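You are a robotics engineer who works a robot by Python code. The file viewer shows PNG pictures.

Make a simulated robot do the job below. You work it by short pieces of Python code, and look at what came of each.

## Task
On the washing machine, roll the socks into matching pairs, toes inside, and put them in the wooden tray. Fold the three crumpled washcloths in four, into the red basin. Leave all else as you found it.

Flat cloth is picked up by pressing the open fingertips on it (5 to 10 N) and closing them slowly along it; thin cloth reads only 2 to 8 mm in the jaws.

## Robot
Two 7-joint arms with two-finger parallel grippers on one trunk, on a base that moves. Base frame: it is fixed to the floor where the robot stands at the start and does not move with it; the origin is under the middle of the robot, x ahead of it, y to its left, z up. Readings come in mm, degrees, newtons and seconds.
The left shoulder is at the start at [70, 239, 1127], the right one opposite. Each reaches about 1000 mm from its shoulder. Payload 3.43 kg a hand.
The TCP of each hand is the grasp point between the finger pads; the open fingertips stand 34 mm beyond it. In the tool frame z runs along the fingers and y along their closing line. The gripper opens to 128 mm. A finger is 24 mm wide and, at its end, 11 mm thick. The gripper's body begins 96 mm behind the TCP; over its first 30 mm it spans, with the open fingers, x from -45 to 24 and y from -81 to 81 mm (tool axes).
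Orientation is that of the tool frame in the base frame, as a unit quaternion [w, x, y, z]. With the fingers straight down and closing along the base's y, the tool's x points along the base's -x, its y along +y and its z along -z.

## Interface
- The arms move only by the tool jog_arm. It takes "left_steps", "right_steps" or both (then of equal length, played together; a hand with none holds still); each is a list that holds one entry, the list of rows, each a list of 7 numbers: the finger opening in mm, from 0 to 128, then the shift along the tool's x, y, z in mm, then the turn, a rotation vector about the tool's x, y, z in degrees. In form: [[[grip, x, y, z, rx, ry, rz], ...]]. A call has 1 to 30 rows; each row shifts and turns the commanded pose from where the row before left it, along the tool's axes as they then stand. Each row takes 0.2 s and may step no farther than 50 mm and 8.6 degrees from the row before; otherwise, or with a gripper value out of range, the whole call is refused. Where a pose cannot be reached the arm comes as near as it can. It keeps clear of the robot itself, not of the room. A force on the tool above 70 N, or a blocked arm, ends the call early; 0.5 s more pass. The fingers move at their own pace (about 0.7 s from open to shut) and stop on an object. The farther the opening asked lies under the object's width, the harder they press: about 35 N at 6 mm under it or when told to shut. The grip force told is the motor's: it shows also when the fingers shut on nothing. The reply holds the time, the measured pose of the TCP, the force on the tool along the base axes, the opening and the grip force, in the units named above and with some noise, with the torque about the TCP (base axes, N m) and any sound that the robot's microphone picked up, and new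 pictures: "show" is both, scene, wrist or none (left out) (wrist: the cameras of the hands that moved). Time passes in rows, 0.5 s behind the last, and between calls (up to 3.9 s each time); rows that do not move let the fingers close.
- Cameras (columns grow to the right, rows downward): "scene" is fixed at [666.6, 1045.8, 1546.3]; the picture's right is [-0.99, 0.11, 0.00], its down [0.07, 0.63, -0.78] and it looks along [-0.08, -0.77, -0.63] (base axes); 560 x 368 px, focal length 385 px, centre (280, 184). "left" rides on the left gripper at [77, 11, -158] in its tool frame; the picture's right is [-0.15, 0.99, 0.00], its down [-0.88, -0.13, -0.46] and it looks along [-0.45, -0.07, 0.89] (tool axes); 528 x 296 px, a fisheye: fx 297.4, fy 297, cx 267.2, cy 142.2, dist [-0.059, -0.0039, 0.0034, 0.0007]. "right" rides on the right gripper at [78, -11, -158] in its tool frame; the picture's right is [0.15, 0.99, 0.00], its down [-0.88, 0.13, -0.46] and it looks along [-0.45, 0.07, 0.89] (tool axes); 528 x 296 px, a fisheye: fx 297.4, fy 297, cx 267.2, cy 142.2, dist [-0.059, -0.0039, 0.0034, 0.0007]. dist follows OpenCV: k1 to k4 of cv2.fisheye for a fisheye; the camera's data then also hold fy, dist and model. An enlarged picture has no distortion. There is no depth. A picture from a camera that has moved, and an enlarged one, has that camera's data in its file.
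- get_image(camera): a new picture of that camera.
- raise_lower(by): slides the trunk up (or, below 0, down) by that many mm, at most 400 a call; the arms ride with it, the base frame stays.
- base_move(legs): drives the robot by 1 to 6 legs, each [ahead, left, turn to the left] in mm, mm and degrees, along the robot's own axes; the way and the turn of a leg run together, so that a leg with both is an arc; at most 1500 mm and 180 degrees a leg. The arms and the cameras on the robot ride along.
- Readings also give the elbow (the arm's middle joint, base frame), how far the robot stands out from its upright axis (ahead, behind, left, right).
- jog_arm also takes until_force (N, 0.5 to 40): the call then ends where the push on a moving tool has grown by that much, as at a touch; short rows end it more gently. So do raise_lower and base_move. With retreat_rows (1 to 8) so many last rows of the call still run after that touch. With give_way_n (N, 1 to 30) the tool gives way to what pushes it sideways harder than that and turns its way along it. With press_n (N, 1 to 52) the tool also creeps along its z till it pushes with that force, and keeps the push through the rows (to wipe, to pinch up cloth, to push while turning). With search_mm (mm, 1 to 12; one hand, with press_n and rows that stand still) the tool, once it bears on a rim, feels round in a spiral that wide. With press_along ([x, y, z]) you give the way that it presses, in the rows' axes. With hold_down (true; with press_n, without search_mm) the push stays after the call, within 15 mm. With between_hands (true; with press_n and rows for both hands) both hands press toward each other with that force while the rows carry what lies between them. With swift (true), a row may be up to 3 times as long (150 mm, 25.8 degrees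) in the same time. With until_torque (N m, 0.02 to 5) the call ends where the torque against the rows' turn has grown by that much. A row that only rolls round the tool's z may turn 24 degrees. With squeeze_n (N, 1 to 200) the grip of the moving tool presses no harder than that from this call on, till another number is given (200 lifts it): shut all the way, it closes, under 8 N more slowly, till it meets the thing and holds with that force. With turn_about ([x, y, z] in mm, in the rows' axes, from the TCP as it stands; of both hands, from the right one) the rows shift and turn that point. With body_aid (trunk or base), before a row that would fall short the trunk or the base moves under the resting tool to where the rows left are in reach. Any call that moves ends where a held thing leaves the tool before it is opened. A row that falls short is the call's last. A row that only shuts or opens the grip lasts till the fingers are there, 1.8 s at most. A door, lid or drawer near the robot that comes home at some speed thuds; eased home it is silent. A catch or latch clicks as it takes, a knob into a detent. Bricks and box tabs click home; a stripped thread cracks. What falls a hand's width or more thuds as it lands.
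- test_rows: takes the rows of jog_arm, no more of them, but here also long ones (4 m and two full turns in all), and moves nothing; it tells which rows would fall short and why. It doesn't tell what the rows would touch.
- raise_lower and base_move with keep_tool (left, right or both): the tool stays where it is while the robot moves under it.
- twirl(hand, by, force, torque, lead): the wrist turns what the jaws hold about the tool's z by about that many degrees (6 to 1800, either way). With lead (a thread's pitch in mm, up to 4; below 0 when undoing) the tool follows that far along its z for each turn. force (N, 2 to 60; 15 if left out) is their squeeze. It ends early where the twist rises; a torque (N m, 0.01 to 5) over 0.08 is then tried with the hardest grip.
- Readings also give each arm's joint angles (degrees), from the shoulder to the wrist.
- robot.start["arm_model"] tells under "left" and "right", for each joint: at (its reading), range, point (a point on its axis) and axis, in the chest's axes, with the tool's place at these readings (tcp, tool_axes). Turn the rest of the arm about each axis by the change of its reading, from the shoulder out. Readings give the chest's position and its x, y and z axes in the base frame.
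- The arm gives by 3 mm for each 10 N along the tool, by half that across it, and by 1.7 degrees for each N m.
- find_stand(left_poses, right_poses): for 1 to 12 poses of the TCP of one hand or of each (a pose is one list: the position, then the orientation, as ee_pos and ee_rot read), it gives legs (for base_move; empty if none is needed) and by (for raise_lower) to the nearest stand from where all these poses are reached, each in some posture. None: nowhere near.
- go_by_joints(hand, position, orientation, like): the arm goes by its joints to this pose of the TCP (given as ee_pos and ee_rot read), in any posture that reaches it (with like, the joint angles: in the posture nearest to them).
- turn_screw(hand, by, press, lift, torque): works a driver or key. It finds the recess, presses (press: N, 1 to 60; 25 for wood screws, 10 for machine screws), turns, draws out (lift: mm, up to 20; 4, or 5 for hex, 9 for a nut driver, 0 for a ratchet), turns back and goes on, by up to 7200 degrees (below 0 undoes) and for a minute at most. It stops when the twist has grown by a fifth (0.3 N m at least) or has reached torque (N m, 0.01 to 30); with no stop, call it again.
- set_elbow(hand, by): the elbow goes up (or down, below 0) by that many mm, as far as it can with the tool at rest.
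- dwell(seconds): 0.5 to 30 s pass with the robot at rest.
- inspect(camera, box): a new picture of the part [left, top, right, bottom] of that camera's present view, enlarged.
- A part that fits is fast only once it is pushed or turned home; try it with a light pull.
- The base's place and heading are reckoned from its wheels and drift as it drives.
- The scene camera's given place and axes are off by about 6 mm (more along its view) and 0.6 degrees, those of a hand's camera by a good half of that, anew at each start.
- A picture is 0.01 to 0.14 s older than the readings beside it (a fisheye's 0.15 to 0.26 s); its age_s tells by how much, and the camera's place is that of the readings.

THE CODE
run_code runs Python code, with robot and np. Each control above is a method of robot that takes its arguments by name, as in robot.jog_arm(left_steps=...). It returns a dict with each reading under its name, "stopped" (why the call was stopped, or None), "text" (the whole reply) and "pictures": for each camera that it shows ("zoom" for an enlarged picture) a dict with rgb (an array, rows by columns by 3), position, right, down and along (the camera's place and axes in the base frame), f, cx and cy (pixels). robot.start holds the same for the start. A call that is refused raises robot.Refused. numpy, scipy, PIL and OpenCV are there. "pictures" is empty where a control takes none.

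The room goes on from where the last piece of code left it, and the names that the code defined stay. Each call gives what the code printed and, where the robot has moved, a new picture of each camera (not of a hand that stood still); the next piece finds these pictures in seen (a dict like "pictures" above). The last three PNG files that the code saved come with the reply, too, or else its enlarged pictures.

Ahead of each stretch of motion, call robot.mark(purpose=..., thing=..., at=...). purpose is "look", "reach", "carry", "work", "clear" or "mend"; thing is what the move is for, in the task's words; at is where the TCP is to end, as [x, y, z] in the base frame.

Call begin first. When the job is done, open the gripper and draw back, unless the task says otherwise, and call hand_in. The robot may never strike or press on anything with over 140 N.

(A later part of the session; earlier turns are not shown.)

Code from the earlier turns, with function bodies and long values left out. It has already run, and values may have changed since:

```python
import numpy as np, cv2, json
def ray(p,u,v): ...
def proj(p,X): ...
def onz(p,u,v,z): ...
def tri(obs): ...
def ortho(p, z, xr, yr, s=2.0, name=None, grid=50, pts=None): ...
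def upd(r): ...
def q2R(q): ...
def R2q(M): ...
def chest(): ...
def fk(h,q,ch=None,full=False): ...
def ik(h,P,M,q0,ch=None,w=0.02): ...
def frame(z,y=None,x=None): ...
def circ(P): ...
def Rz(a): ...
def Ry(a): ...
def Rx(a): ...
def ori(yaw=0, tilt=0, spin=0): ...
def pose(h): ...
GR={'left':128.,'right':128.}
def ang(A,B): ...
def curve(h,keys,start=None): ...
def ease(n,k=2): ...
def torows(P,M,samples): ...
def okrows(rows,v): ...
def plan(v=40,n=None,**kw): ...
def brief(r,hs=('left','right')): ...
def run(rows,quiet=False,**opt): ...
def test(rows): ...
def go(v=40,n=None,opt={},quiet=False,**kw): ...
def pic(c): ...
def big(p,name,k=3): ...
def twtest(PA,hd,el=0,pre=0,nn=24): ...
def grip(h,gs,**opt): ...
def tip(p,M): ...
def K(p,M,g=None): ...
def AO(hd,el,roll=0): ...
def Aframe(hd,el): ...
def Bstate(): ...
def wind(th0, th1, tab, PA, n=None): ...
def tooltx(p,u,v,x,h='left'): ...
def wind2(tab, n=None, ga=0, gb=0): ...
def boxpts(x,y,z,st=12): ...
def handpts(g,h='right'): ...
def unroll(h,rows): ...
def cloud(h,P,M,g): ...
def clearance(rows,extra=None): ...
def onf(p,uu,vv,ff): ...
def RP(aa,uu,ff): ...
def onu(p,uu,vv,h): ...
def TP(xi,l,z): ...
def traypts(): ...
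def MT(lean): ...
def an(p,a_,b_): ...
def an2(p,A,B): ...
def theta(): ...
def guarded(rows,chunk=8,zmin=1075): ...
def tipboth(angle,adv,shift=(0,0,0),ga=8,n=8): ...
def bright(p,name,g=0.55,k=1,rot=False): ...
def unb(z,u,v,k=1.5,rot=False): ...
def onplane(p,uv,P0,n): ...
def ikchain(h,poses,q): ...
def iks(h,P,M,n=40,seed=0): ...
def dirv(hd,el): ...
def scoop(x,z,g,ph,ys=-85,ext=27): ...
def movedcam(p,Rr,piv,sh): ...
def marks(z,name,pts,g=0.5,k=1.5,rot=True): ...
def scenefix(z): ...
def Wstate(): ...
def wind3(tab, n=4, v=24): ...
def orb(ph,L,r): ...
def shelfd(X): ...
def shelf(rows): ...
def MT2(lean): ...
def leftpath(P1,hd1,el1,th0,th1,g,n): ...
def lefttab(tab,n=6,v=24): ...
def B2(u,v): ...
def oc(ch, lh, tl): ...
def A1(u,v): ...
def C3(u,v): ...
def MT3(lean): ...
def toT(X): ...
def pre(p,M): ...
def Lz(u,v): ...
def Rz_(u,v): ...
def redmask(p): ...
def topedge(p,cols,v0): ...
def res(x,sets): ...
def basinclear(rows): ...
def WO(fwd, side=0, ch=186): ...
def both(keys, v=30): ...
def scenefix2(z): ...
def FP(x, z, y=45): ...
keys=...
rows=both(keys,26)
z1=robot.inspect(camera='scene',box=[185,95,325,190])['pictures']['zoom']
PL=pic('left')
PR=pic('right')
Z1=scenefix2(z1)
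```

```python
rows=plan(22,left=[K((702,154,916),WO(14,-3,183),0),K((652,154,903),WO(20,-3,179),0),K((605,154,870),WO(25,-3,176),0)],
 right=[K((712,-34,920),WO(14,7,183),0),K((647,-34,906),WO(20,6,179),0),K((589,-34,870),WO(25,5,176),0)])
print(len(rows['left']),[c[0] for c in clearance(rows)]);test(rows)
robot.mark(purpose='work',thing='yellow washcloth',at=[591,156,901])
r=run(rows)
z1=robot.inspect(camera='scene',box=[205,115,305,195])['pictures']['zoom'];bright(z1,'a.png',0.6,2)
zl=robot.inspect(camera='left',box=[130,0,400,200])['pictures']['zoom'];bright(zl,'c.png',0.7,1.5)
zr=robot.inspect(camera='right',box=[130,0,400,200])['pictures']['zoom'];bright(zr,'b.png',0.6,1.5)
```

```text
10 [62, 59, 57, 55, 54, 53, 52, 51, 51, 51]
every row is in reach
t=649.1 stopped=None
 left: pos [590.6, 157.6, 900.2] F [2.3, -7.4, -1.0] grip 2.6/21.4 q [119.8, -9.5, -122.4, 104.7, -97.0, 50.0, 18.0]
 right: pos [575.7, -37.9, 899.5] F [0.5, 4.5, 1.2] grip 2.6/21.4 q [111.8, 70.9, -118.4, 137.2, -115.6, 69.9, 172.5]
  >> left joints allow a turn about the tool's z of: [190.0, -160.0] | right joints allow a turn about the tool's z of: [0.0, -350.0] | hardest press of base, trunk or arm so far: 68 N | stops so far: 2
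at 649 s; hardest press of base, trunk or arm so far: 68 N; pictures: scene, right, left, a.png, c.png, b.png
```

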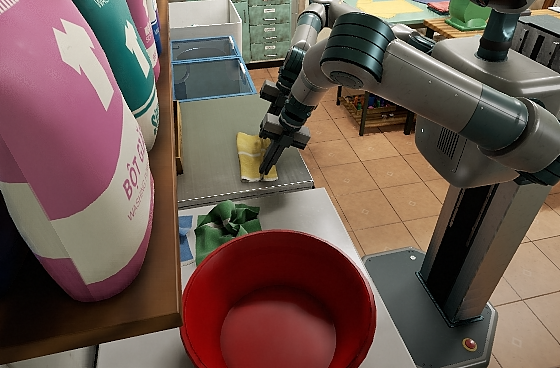

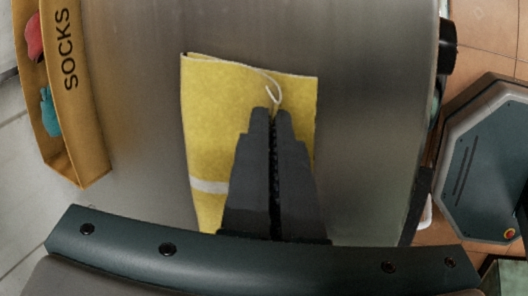

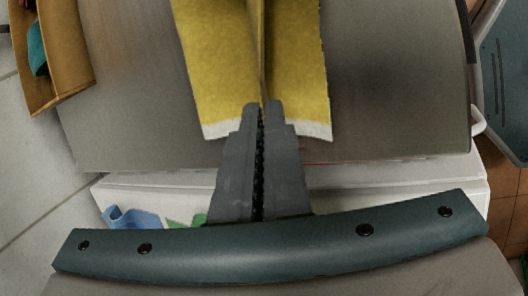

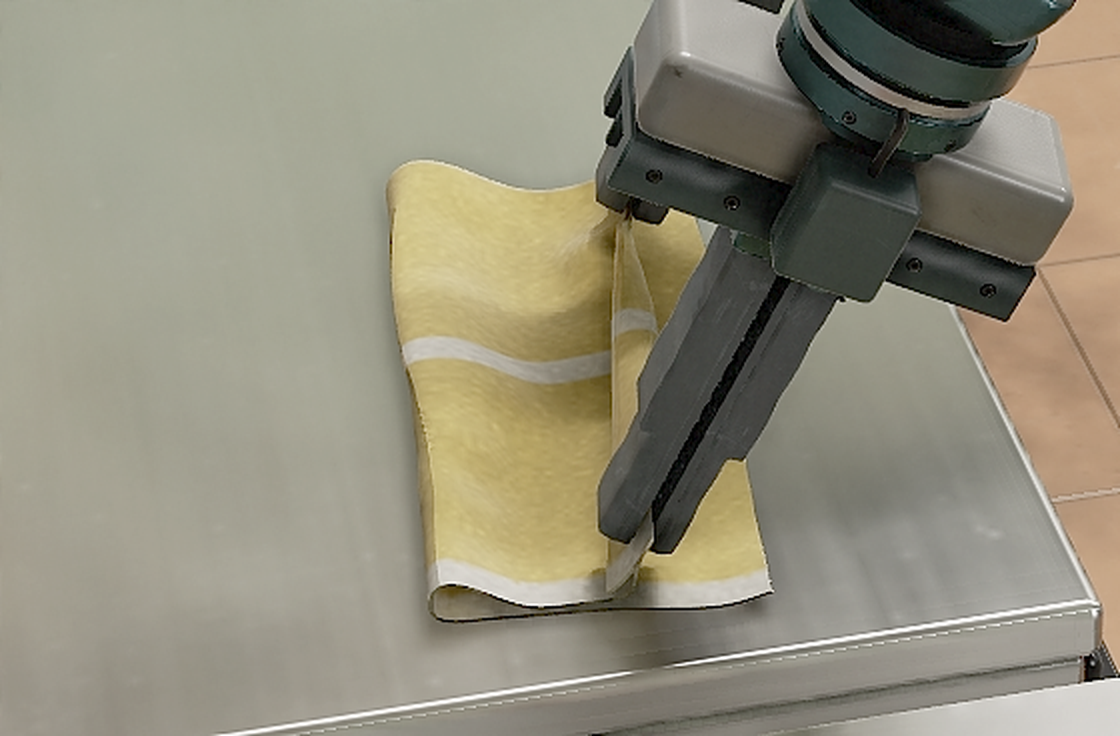

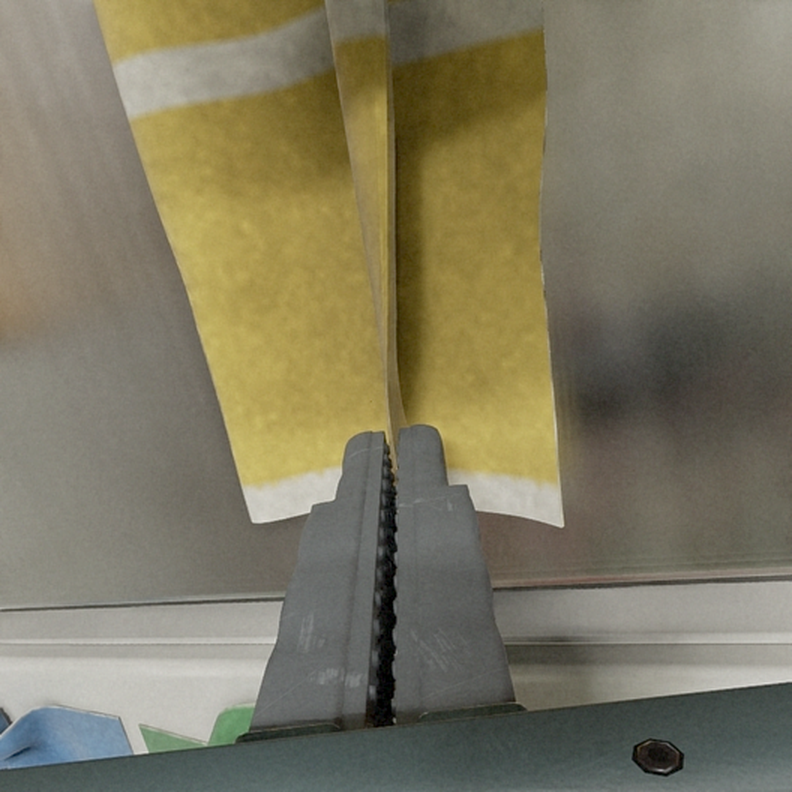

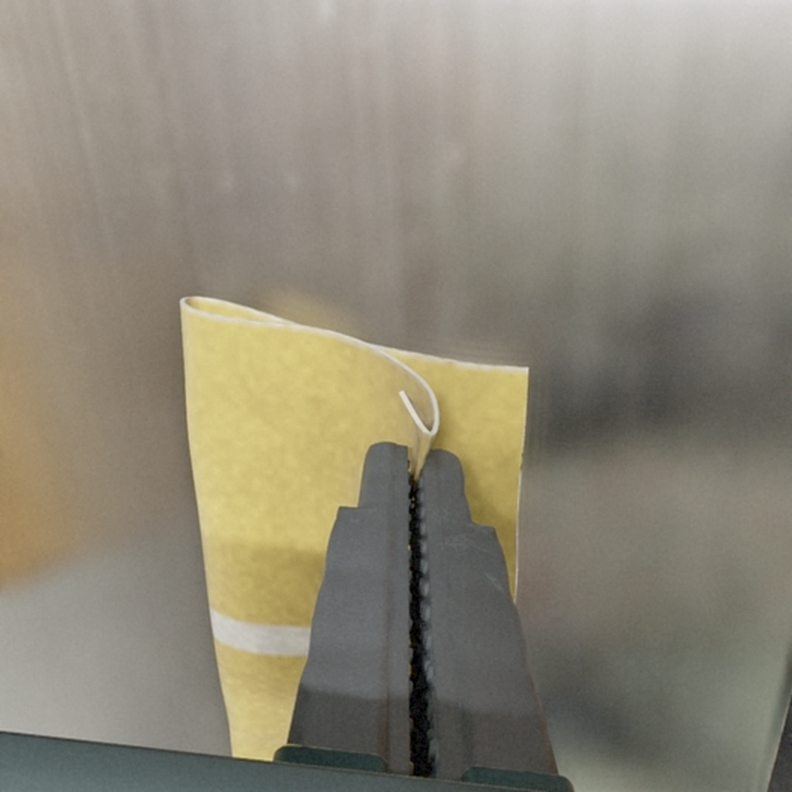

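```python
robot.mark(purpose='clear',thing='yellow washcloth',at=[565,160,950])
r0={h:[[14,0,0,0,0,0,0],[26,0,0,0,0,0,0]] for h in('left','right')}
GR['left']=GR['right']=26
rows=plan(18,left=[K((585,156,873),WO(18,-3,177),28),K((566,157,890),WO(12,-3,178),28),K((560,160,925),WO(8,-3,180),28)],
 right=[K((574,-35,873),WO(17,5,178),28),K((560,-37,890),WO(10,5,180),28),K((558,-42,925),WO(4,5,184),28)])
rows={h:r0[h]+rows[h] for h in rows};test(rows)
r=run(rows)
z1=robot.inspect(camera='scene',box=[205,115,305,195])['pictures']['zoom'];bright(z1,'a.png',0.6,2)
zl=robot.inspect(camera='left',box=[100,0,370,200])['pictures']['zoom'];bright(zl,'c.png',0.7,1.5)
zr=robot.inspect(camera='right',box=[100,0,370,200])['pictures']['zoom'];bright(zr,'b.png',0.6,1.5)
```

```text
every row is in reach
t=653.6 stopped=None
 left: pos [556.3, 165.5, 957.5] F [1.3, -1.4, -0.9] grip 28.7/0.0 q [119.3, -3.9, -112.4, 98.8, -70.7, 60.8, -1.4]
 right: pos [556.3, -43.4, 957.6] F [-0.2, -0.6, 0.2] grip 26.4/0.0 q [119.7, 67.9, -114.8, 124.3, -80.3, 79.8, 146.3]
  >> left joints allow a turn about the tool's z of: [170.0, -150.0] | right joints allow a turn about the tool's z of: [20.0, -310.0] | hardest press of base, trunk or arm so far: 68 N | stops so far: 2
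at 654 s; hardest press of base, trunk or arm so far: 68 N; pictures: scene, right, left, a.png, c.png, b.png
```

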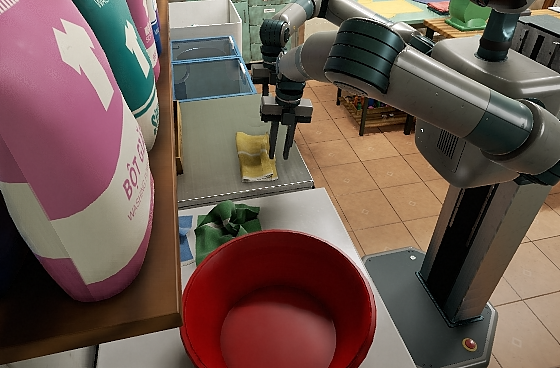

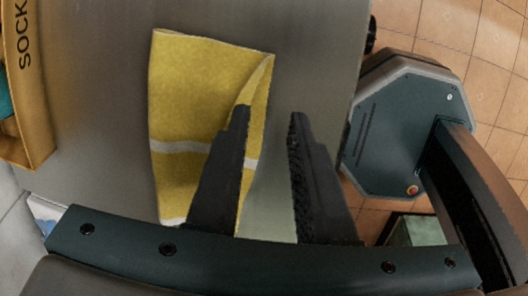

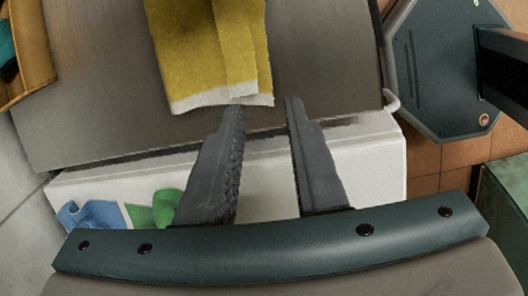

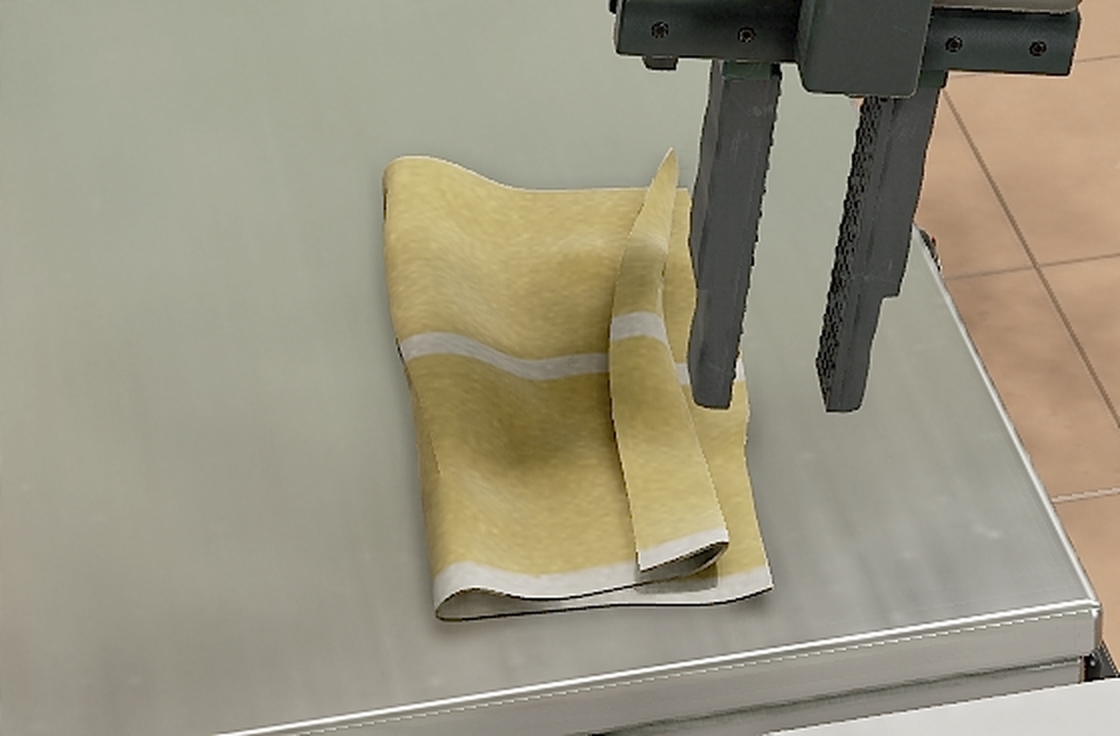

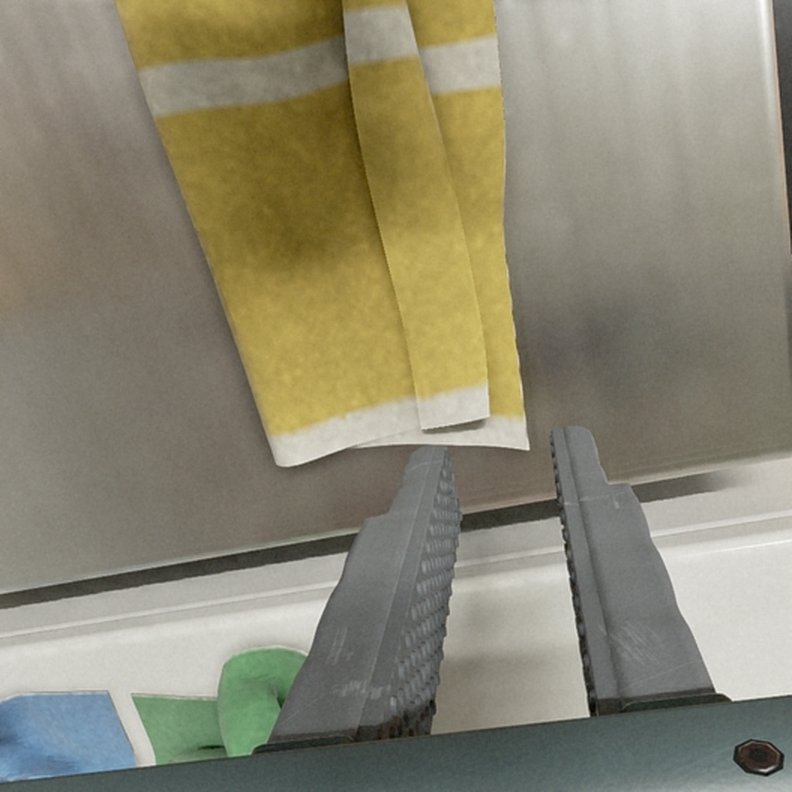

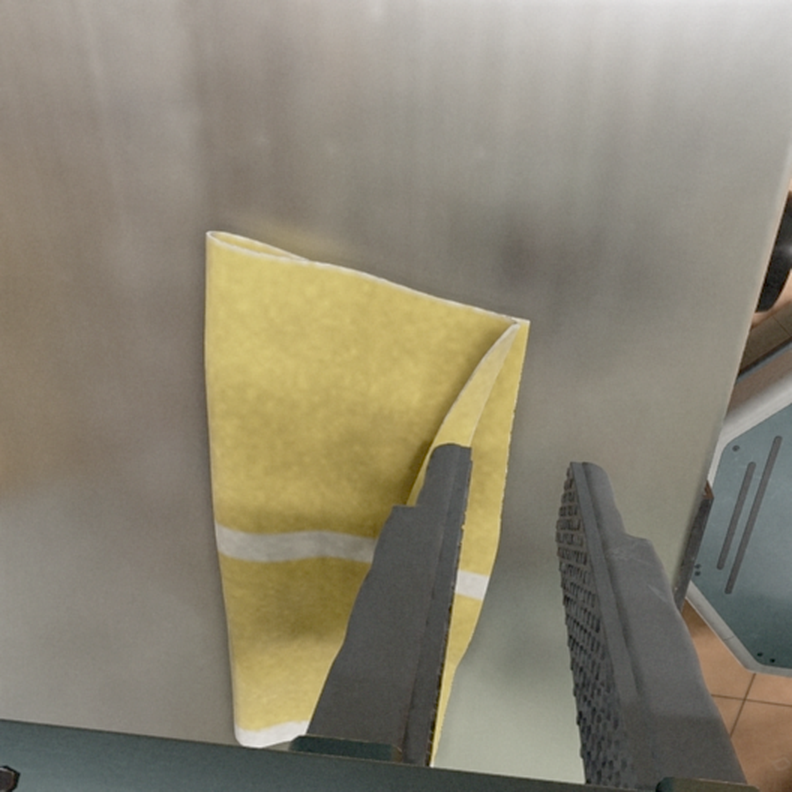

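```python
Z1=scenefix2(z1)
print('flap edge mid',tri([(Z1,*unb(z1,611,328,2)),(zl,*unb(zl,346,35,1.5))]),'loop mid',tri([(Z1,*unb(z1,664,325,2)),(zl,*unb(zl,413,30,1.5))]))
print('flap corner',tri([(Z1,*unb(z1,640,571,2)),(zl,*unb(zl,421,429,1.5))]),'loop left',tri([(Z1,*unb(z1,728,542,2)),(zl,*unb(zl,489,417,1.5))]))
print('free corner',tri([(Z1,*unb(z1,773,587,2)),(zl,*unb(zl,529,449,1.5))]),'fold left',onz(zl,*unb(zl,277,464,1.5),860))
Mv=WO(0,0,184)
rows=plan(22,left=[K((592,112,892),WO(3,0,183),70),K((606,98,876),Mv,70),K((606,96,858),Mv,70)])
print(clearance(rows));test(rows)
```

```text
flap edge mid (array([604.4,  36.5, 863. ]), [0.5, 0.5]) loop mid (array([584.6,  38.4, 863.5]), [2.2, 2.2])
flap corner (array([605.5, 165.3, 858. ]), [0.8, 0.8]) loop left (array([576.8, 161.5, 864.1]), [0.4, 0.4])
free corner (array([564.3, 177.4, 857.5]), [0.5, 0.5]) fold left [669.5121017 173.4766482 860.       ]
[(60, None, 917), (45, None, 911), (25, None, 901), (6, None, 890), (6, None, 879), (5, None, 866), (1, None, 858)]
every row is in reach
at 654 s; hardest press of base, trunk or arm so far: 68 N; pictures: scene
```

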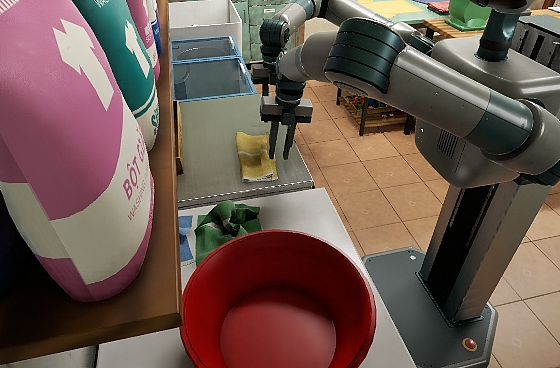

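```python
rows=plan(24,left=[K((580,125,895),WO(3,0,183),66),K((589,102,878),Mv,66),K((589,100,857.5),Mv,66)],right=[K((600,-110,960),WO(6,12,186),28),K((625,-125,975),WO(8,16,186),28)])
print(clearance(rows));test(rows)
robot.mark(purpose='mend',thing='yellow washcloth',at=[528,160,892])
r=run(rows,quiet=True)
rows=plan(10,left=[K((565,101,857.5),Mv,66),K((545,112,858),Mv,66),K((534,135,858),Mv,66),K((527,160,859),Mv,66)])
r=run(rows)
z1=robot.inspect(camera='scene',box=[205,115,305,195])['pictures']['zoom'];bright(z1,'a.png',0.6,2)
zl=robot.inspect(camera='left',box=[100,0,370,200])['pictures']['zoom'];bright(zl,'c.png',0.7,1.5)
zr=robot.inspect(camera='right',box=[170,60,400,220])['pictures']['zoom'];bright(zr,'b.png',0.6,1.5)
```

```text
[(71, None, 916), (77, None, 909), (85, None, 899), (90, None, 889), (102, None, 878), (116, None, 865), (125, None, 858)]
every row is in reach
t=658.2 stopped=None
 left: pos [527.2, 159.9, 892.7] F [1.2, -1.1, -0.7] grip 65.7/0.1 q [113.8, -7.5, -115.8, 96.8, -66.9, 60.3, 1.0]
  >> left joints allow a turn about the tool's z of: [170.0, -130.0] | hardest press of base, trunk or arm so far: 68 N | stops so far: 2
at 658 s; hardest press of base, trunk or arm so far: 68 N; pictures: scene, right, left, a.png, c.png, b.png
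```

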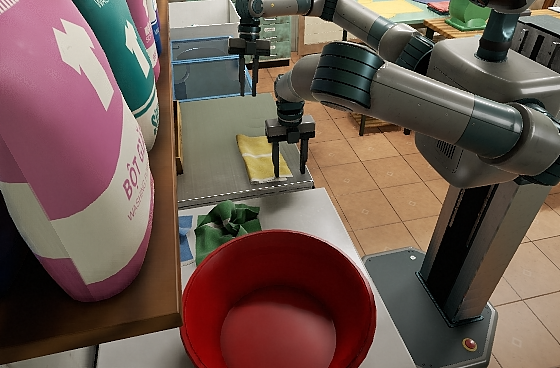

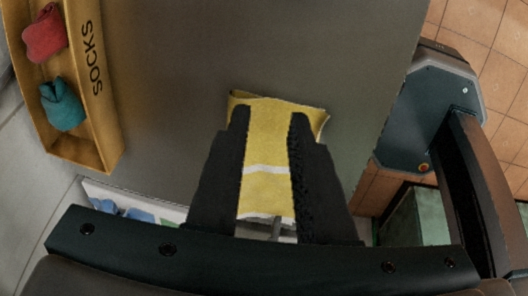

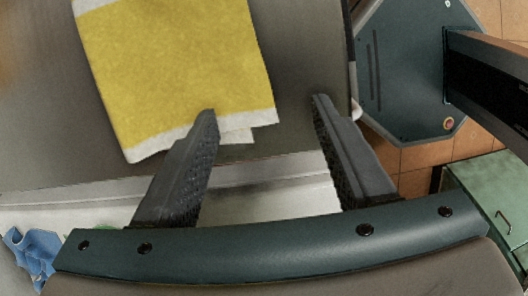

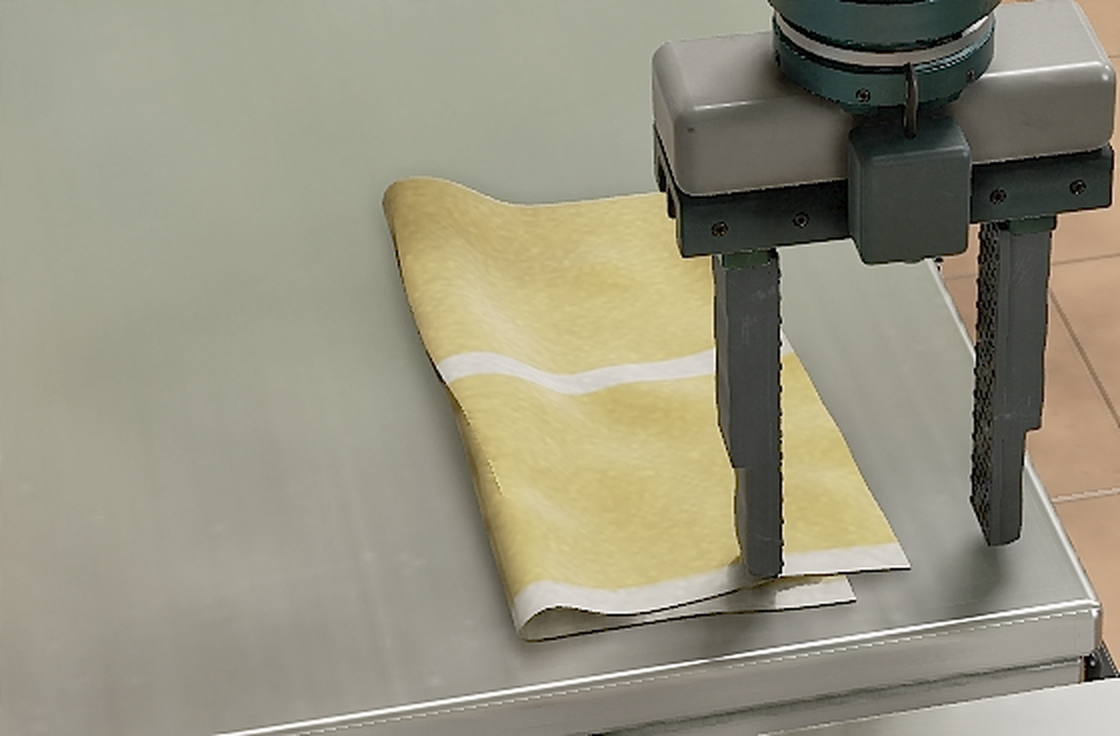

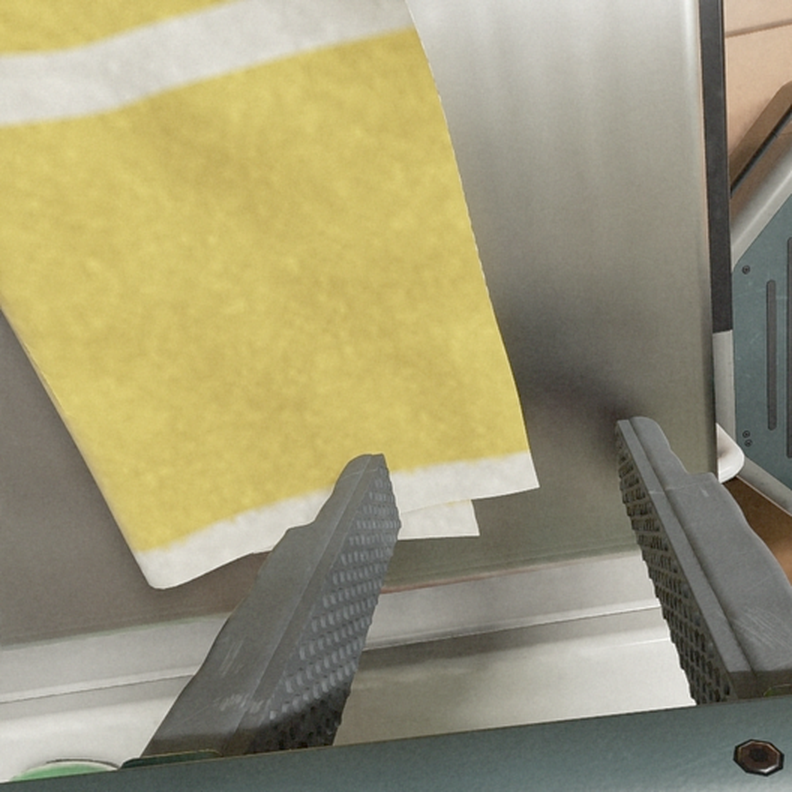

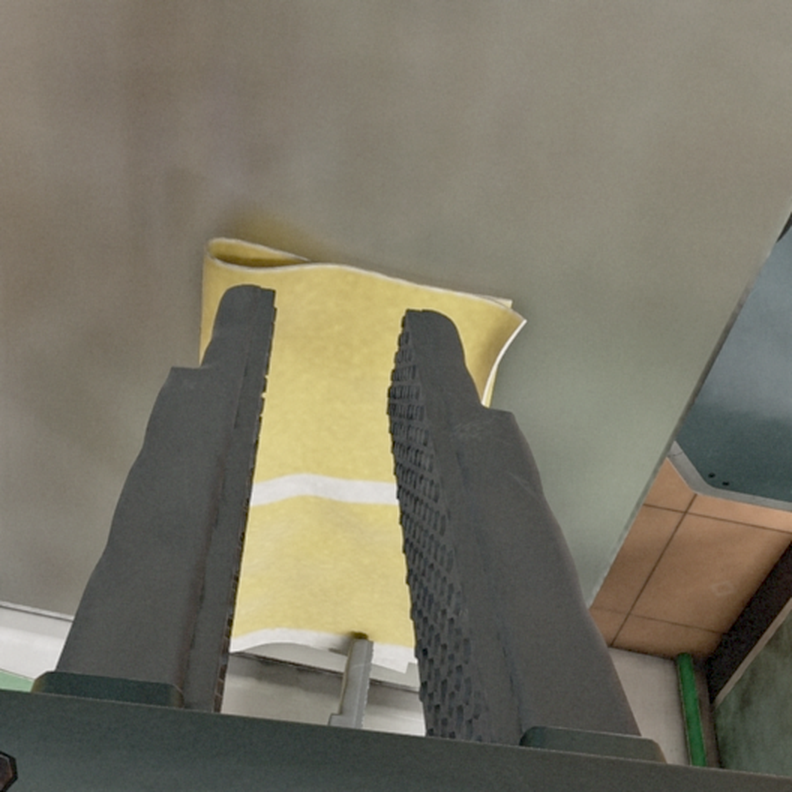

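```python
Z1=scenefix2(z1)
TL=tri([(Z1,*unb(z1,911,569,2)),(zl,*unb(zl,539,487,1.5))]);print('top L',TL)
BL=tri([(Z1,*unb(z1,857,601,2)),(zl,*unb(zl,479,535,1.5))]);print('bot L',BL)
print('top L @858',onz(zl,*unb(zl,539,487,1.5),858).round(),'bot L @853',onz(zl,*unb(zl,479,535,1.5),853).round())
print('top edge',onz(zl,*unb(zl,480,270,1.5),856).round(),onz(zl,*unb(zl,412,5,1.5),856).round())
print('top R',onz(zr,*unb(zr,526,320,1.5),860).round(),'bot R',onz(zr,*unb(zr,512,299,1.5),852).round(),'fold R',onz(zr,*unb(zr,205,250,1.5),858).round(),'fold L',onz(zl,*unb(zl,150,585,1.5),858).round())
```

```text
top L (array([518.4, 166.7, 852.3]), [0.0, 0.0])
bot L (array([538. , 181.7, 852.9]), [0.3, 0.3])
top L @858 [518. 164. 858.] bot L @853 [538. 182. 853.]
top edge [531. 102. 856.] [541.  45. 856.]
top R [556. -60. 860.] bot R [562. -62. 852.] fold R [676. -51. 858.] fold L [645. 190. 858.]
at 658 s; hardest press of base, trunk or arm so far: 68 N; pictures: none, as the robot has not moved
```

```python
Mq=WO(9,0,189)
rows=plan(16,left=[K((535,157,872),WO(4,0,186),66),K((566,146,872),Mq,66),K((567.5,145,862),Mq,66)])
robot.mark(purpose='mend',thing='yellow washcloth',at=[577,156,892])
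r=run(rows,quiet=True)
r=run({'left':[[66,0,0,0,0,0,0]]*4},press_n=3)
zl=robot.inspect(camera='left',box=[230,20,400,180])['pictures']['zoom'];bright(zl,'c.png',0.7,1.5)
z1=robot.inspect(camera='scene',box=[230,145,305,195])['pictures']['zoom'];bright(z1,'a.png',0.6,1.6)
```

```text
t=661.1 stopped=None
 left: pos [562.7, 144.0, 891.9] F [1.8, -0.5, 2.1] grip 65.3/0.1 q [116.1, -11.9, -118.7, 93.7, -72.7, 58.5, 9.0]
  >> left joints allow a turn about the tool's z of: [180.0, -110.0] | hardest press of base, trunk or arm so far: 68 N | stops so far: 2
at 661 s; hardest press of base, trunk or arm so far: 68 N; pictures: scene, left, c.png, a.png
```

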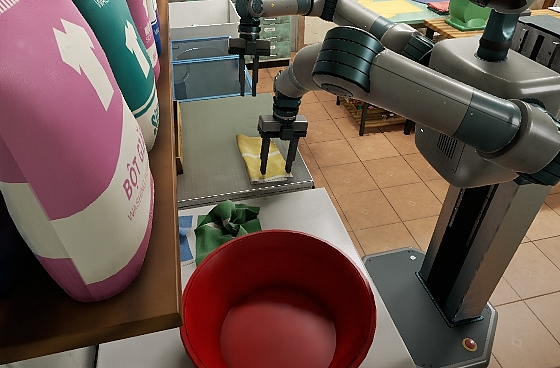

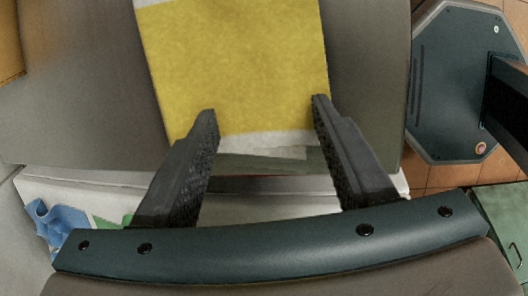

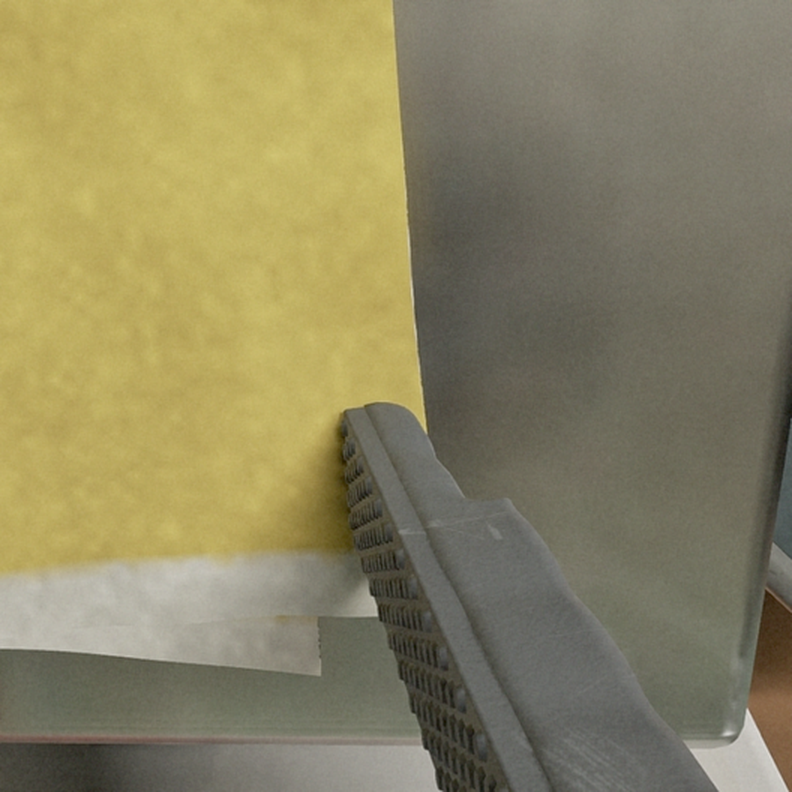

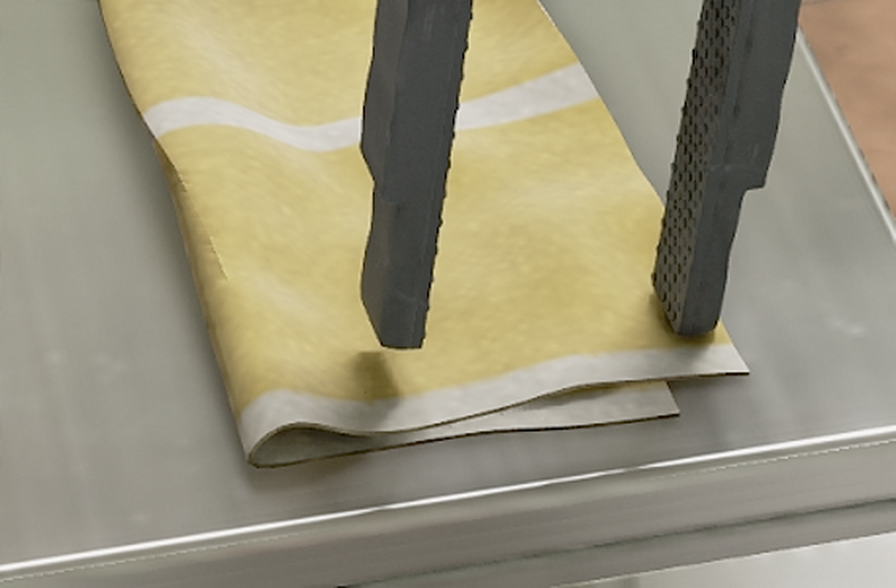

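```python
P,M=pose('left');d=M.T@np.array([15,13,0.])
r=run({'left':[[66]+list(map(float,d*w))+[0,0,0] for w in (0.15,0.25,0.25,0.25,0.1)]},press_n=2.5)
zl=robot.inspect(camera='left',box=[130,0,400,200])['pictures']['zoom'];bright(zl,'c.png',0.7,1.5)
z1=robot.inspect(camera='scene',box=[205,115,305,195])['pictures']['zoom'];bright(z1,'a.png',0.6,2)
```

```text
t=662.6 stopped=None
 left: pos [577.3, 157.0, 891.8] F [0.9, -2.0, 1.6] grip 65.7/0.2 q [115.4, -10.2, -119.2, 92.9, -72.8, 58.8, 6.7]
  >> left joints allow a turn about the tool's z of: [180.0, -120.0] | hardest press of base, trunk or arm so far: 68 N | stops so far: 2
at 663 s; hardest press of base, trunk or arm so far: 68 N; pictures: scene, left, c.png, a.png
```

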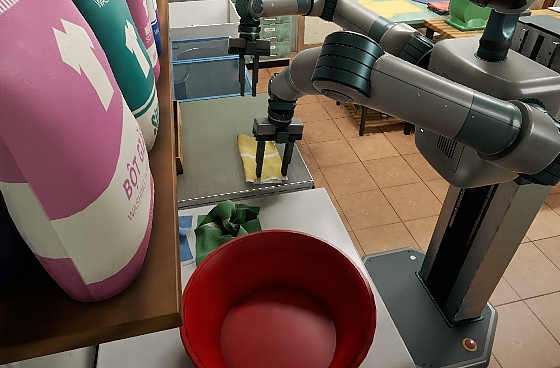

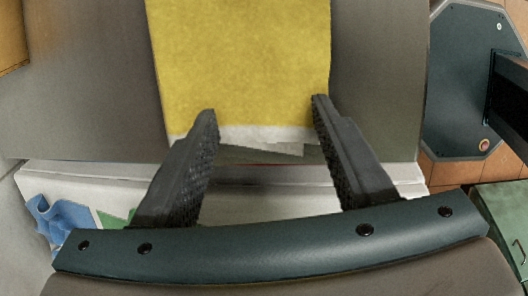

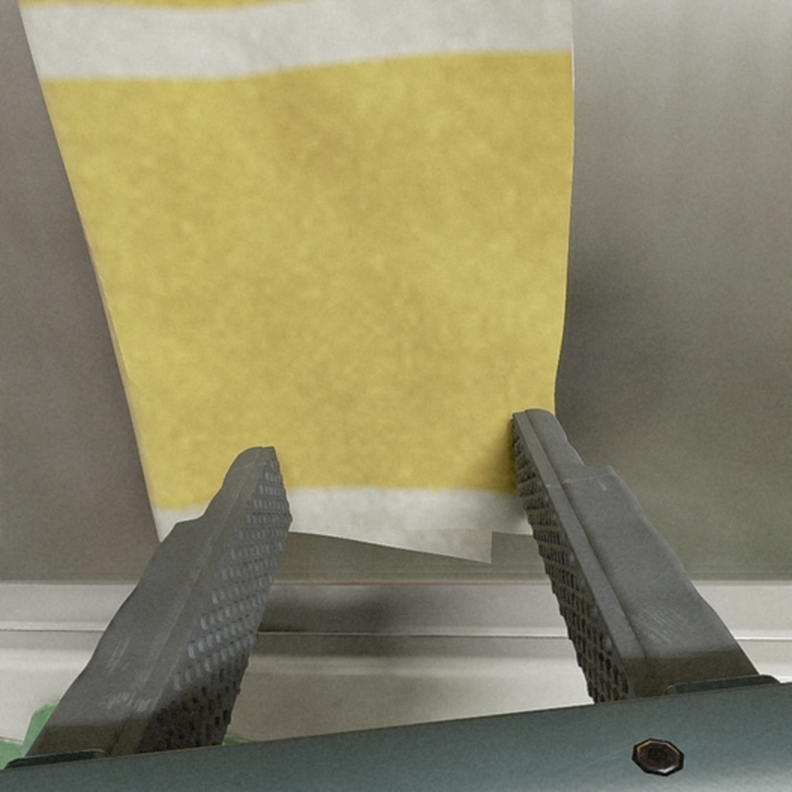

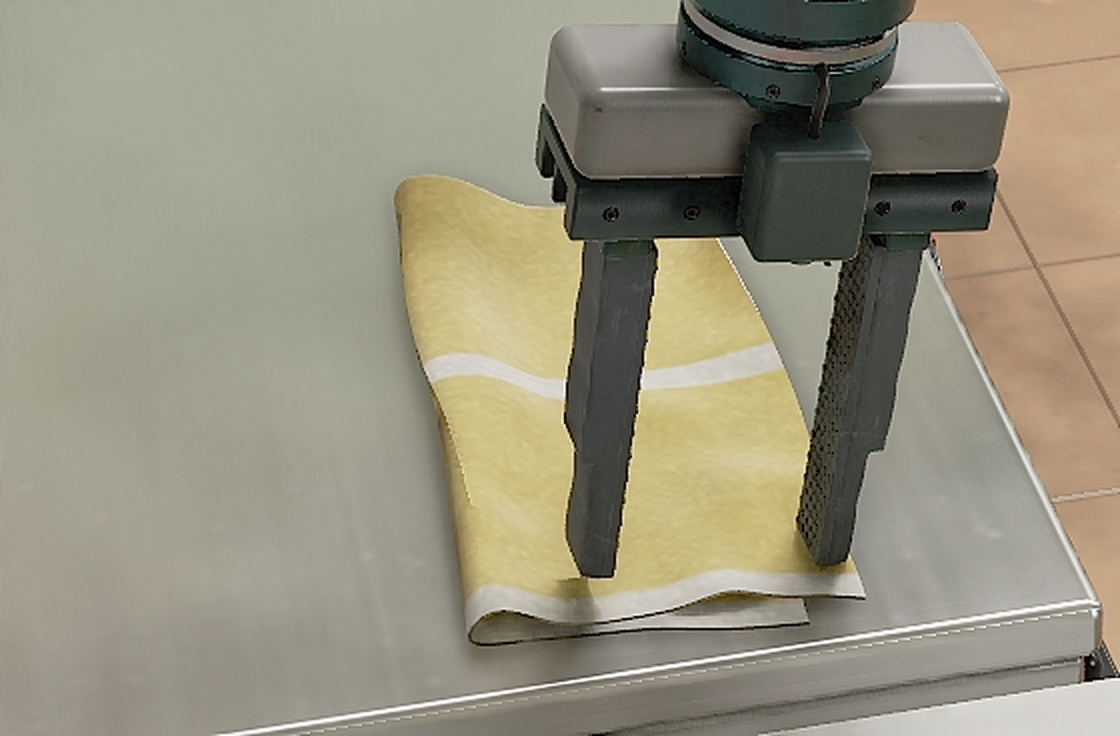

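```python
Z1=scenefix2(z1)
for nm,uv,zz in [('stripe far',(428,372),862),('stripe near',(778,357),854),('TL',(865,598),852),('BL',(808,623),852),('foldL',(468,635),858),('foldR',(395,200),860)]: print(nm,onz(Z1,*unb(z1,*uv,2),zz).round())
Mc=oc(96,6,0)
rows=plan(26,left=[K((588,140,890),WO(6,0,170),60),K((603,85,910),oc(125,6,2),48),K((606,64,900),Mc,44)])
print(Mc.round(2),[c[0] for c in clearance(rows)]);test(rows)
robot.mark(purpose='reach',thing='yellow washcloth',at=[606,64,887])
r=run(rows)
zl=robot.inspect(camera='left',box=[70,0,460,200])['pictures']['zoom'];bright(zl,'c.png',0.7,1.8,True)
z1=robot.inspect(camera='scene',box=[205,115,305,195])['pictures']['zoom'];bright(z1,'a.png',0.6,2)
ortho(zl,854,(500,720),(-100,220),s=3,name='o.png',grid=20)
```

```text
stripe far [668.  54. 862.]
stripe near [548.  47. 854.]
TL [535. 179. 852.]
BL [554. 190. 852.]
foldL [660. 192. 858.]
foldR [677. -59. 860.]
[[-0.99 -0.1   0.  ]
 [-0.1   0.99  0.  ]
 [-0.    0.   -1.  ]] [175, 173, 169, 164, 159, 153, 148, 144, 140, 137, 129, 120, 116, 112, 109, 108, 108, 108]
every row is in reach
t=666.6 stopped=None
 left: pos [605.8, 63.9, 933.4] F [1.6, -0.2, -0.5] grip 45.2/0.1 q [104.3, -18.5, -103.1, 64.8, -70.2, 79.9, -100.2]
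  >> left joints allow a turn about the tool's z of: [70.0, -140.0] | hardest press of base, trunk or arm so far: 68 N | stops so far: 2
at 667 s; hardest press of base, trunk or arm so far: 68 N; pictures: scene, left, c.png, a.png, o.png
```

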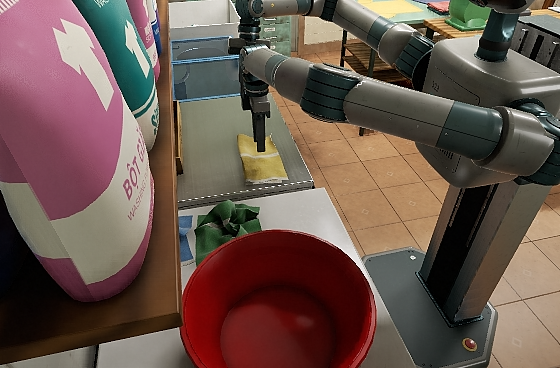

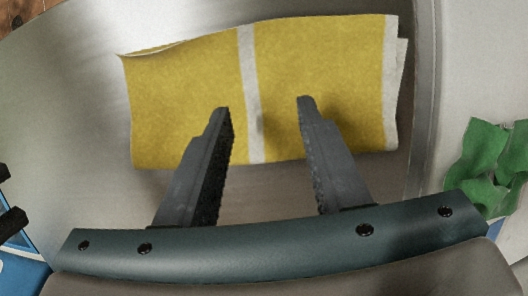

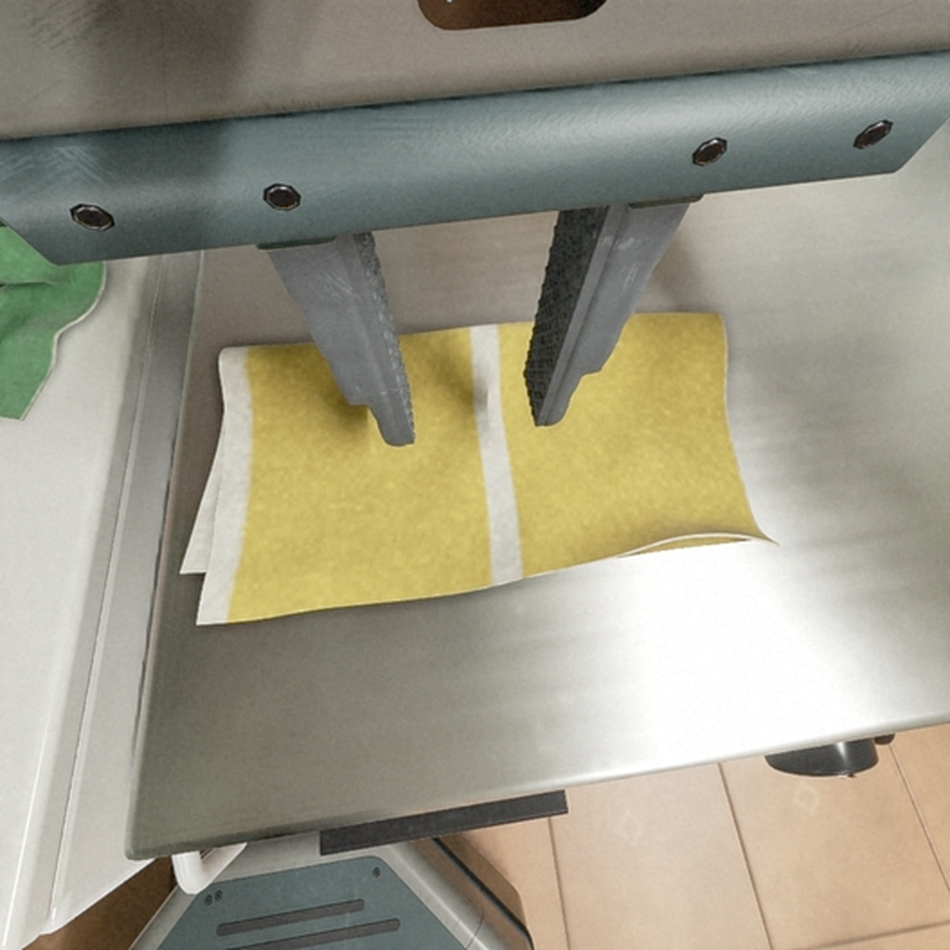

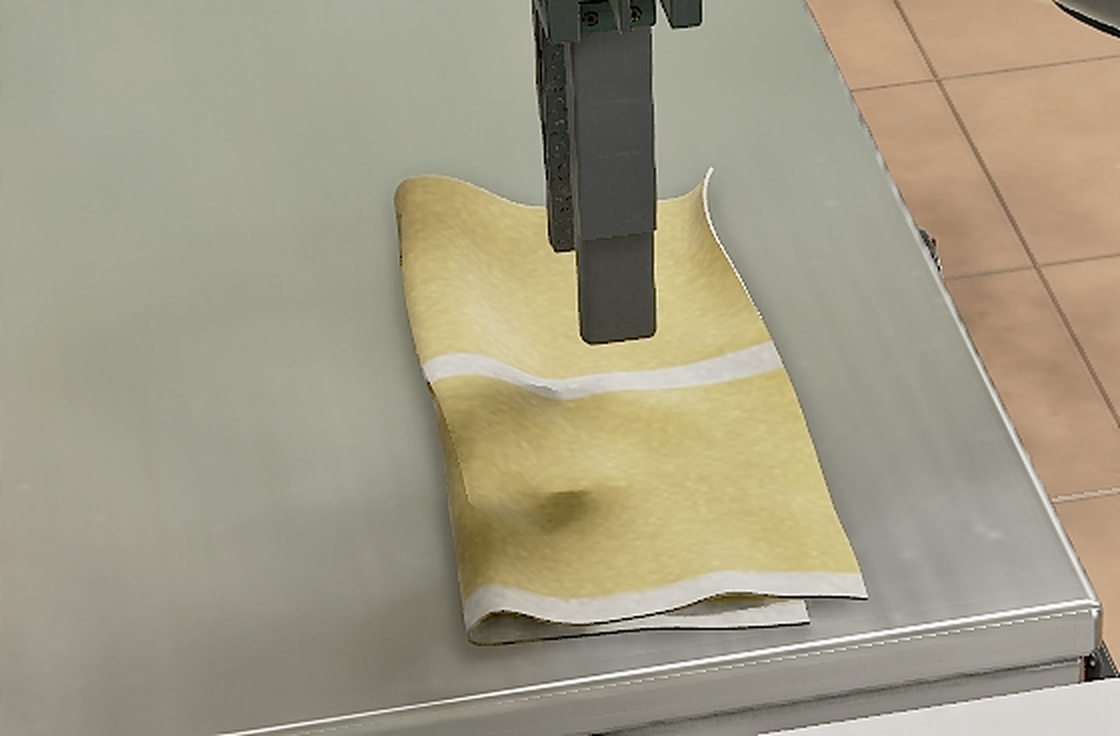

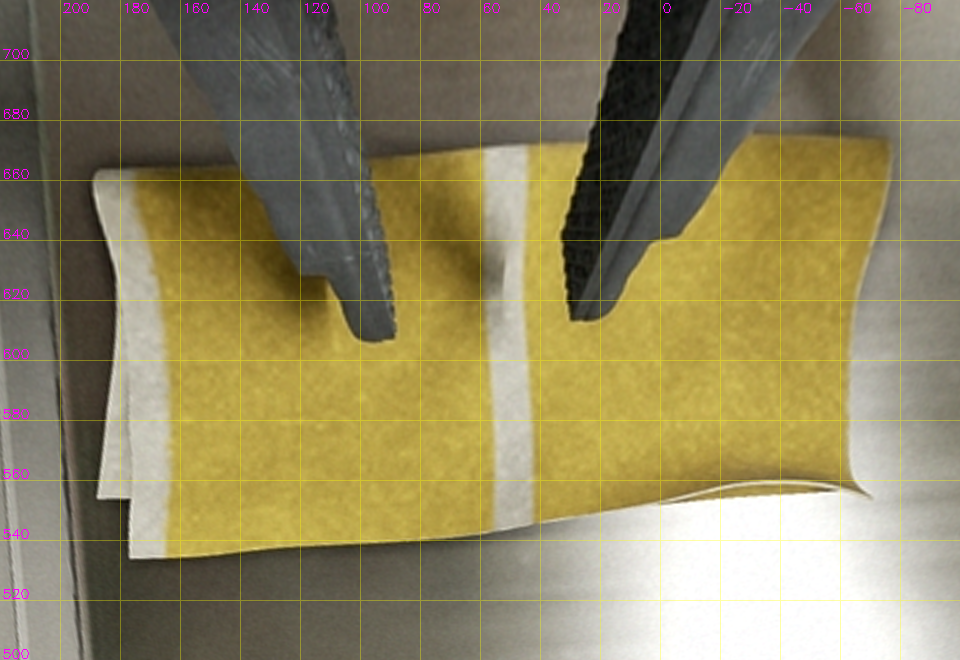

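```python
Mc=oc(93,6,0)
rows=plan(18,left=[K((612,59,870),Mc,44),K((612,59,854.5),Mc,44)])
r=run(rows,quiet=True)
r=run({'left':[[g,0,0,0,0,0,0] for g in (44,44,44,44,44,38,32,26,20,14,0,0)]},press_n=7,squeeze_n=25)
zl=robot.inspect(camera='left',box=[70,0,460,200])['pictures']['zoom'];bright(zl,'c.png',0.7,1.6,True)
z1=robot.inspect(camera='scene',box=[205,115,305,195])['pictures']['zoom'];bright(z1,'a.png',0.6,2)
```

```text
t=671.9 stopped=None
 left: pos [612.9, 59.5, 885.8] F [1.5, -0.5, 6.7] grip 2.3/21.6 q [99.8, -20.0, -105.6, 62.3, -73.2, 77.6, -103.8]
  >> left joints allow a turn about the tool's z of: [70.0, -140.0] | hardest press of base, trunk or arm so far: 68 N | stops so far: 2
at 672 s; hardest press of base, trunk or arm so far: 68 N; pictures: scene, left, c.png, a.png
```

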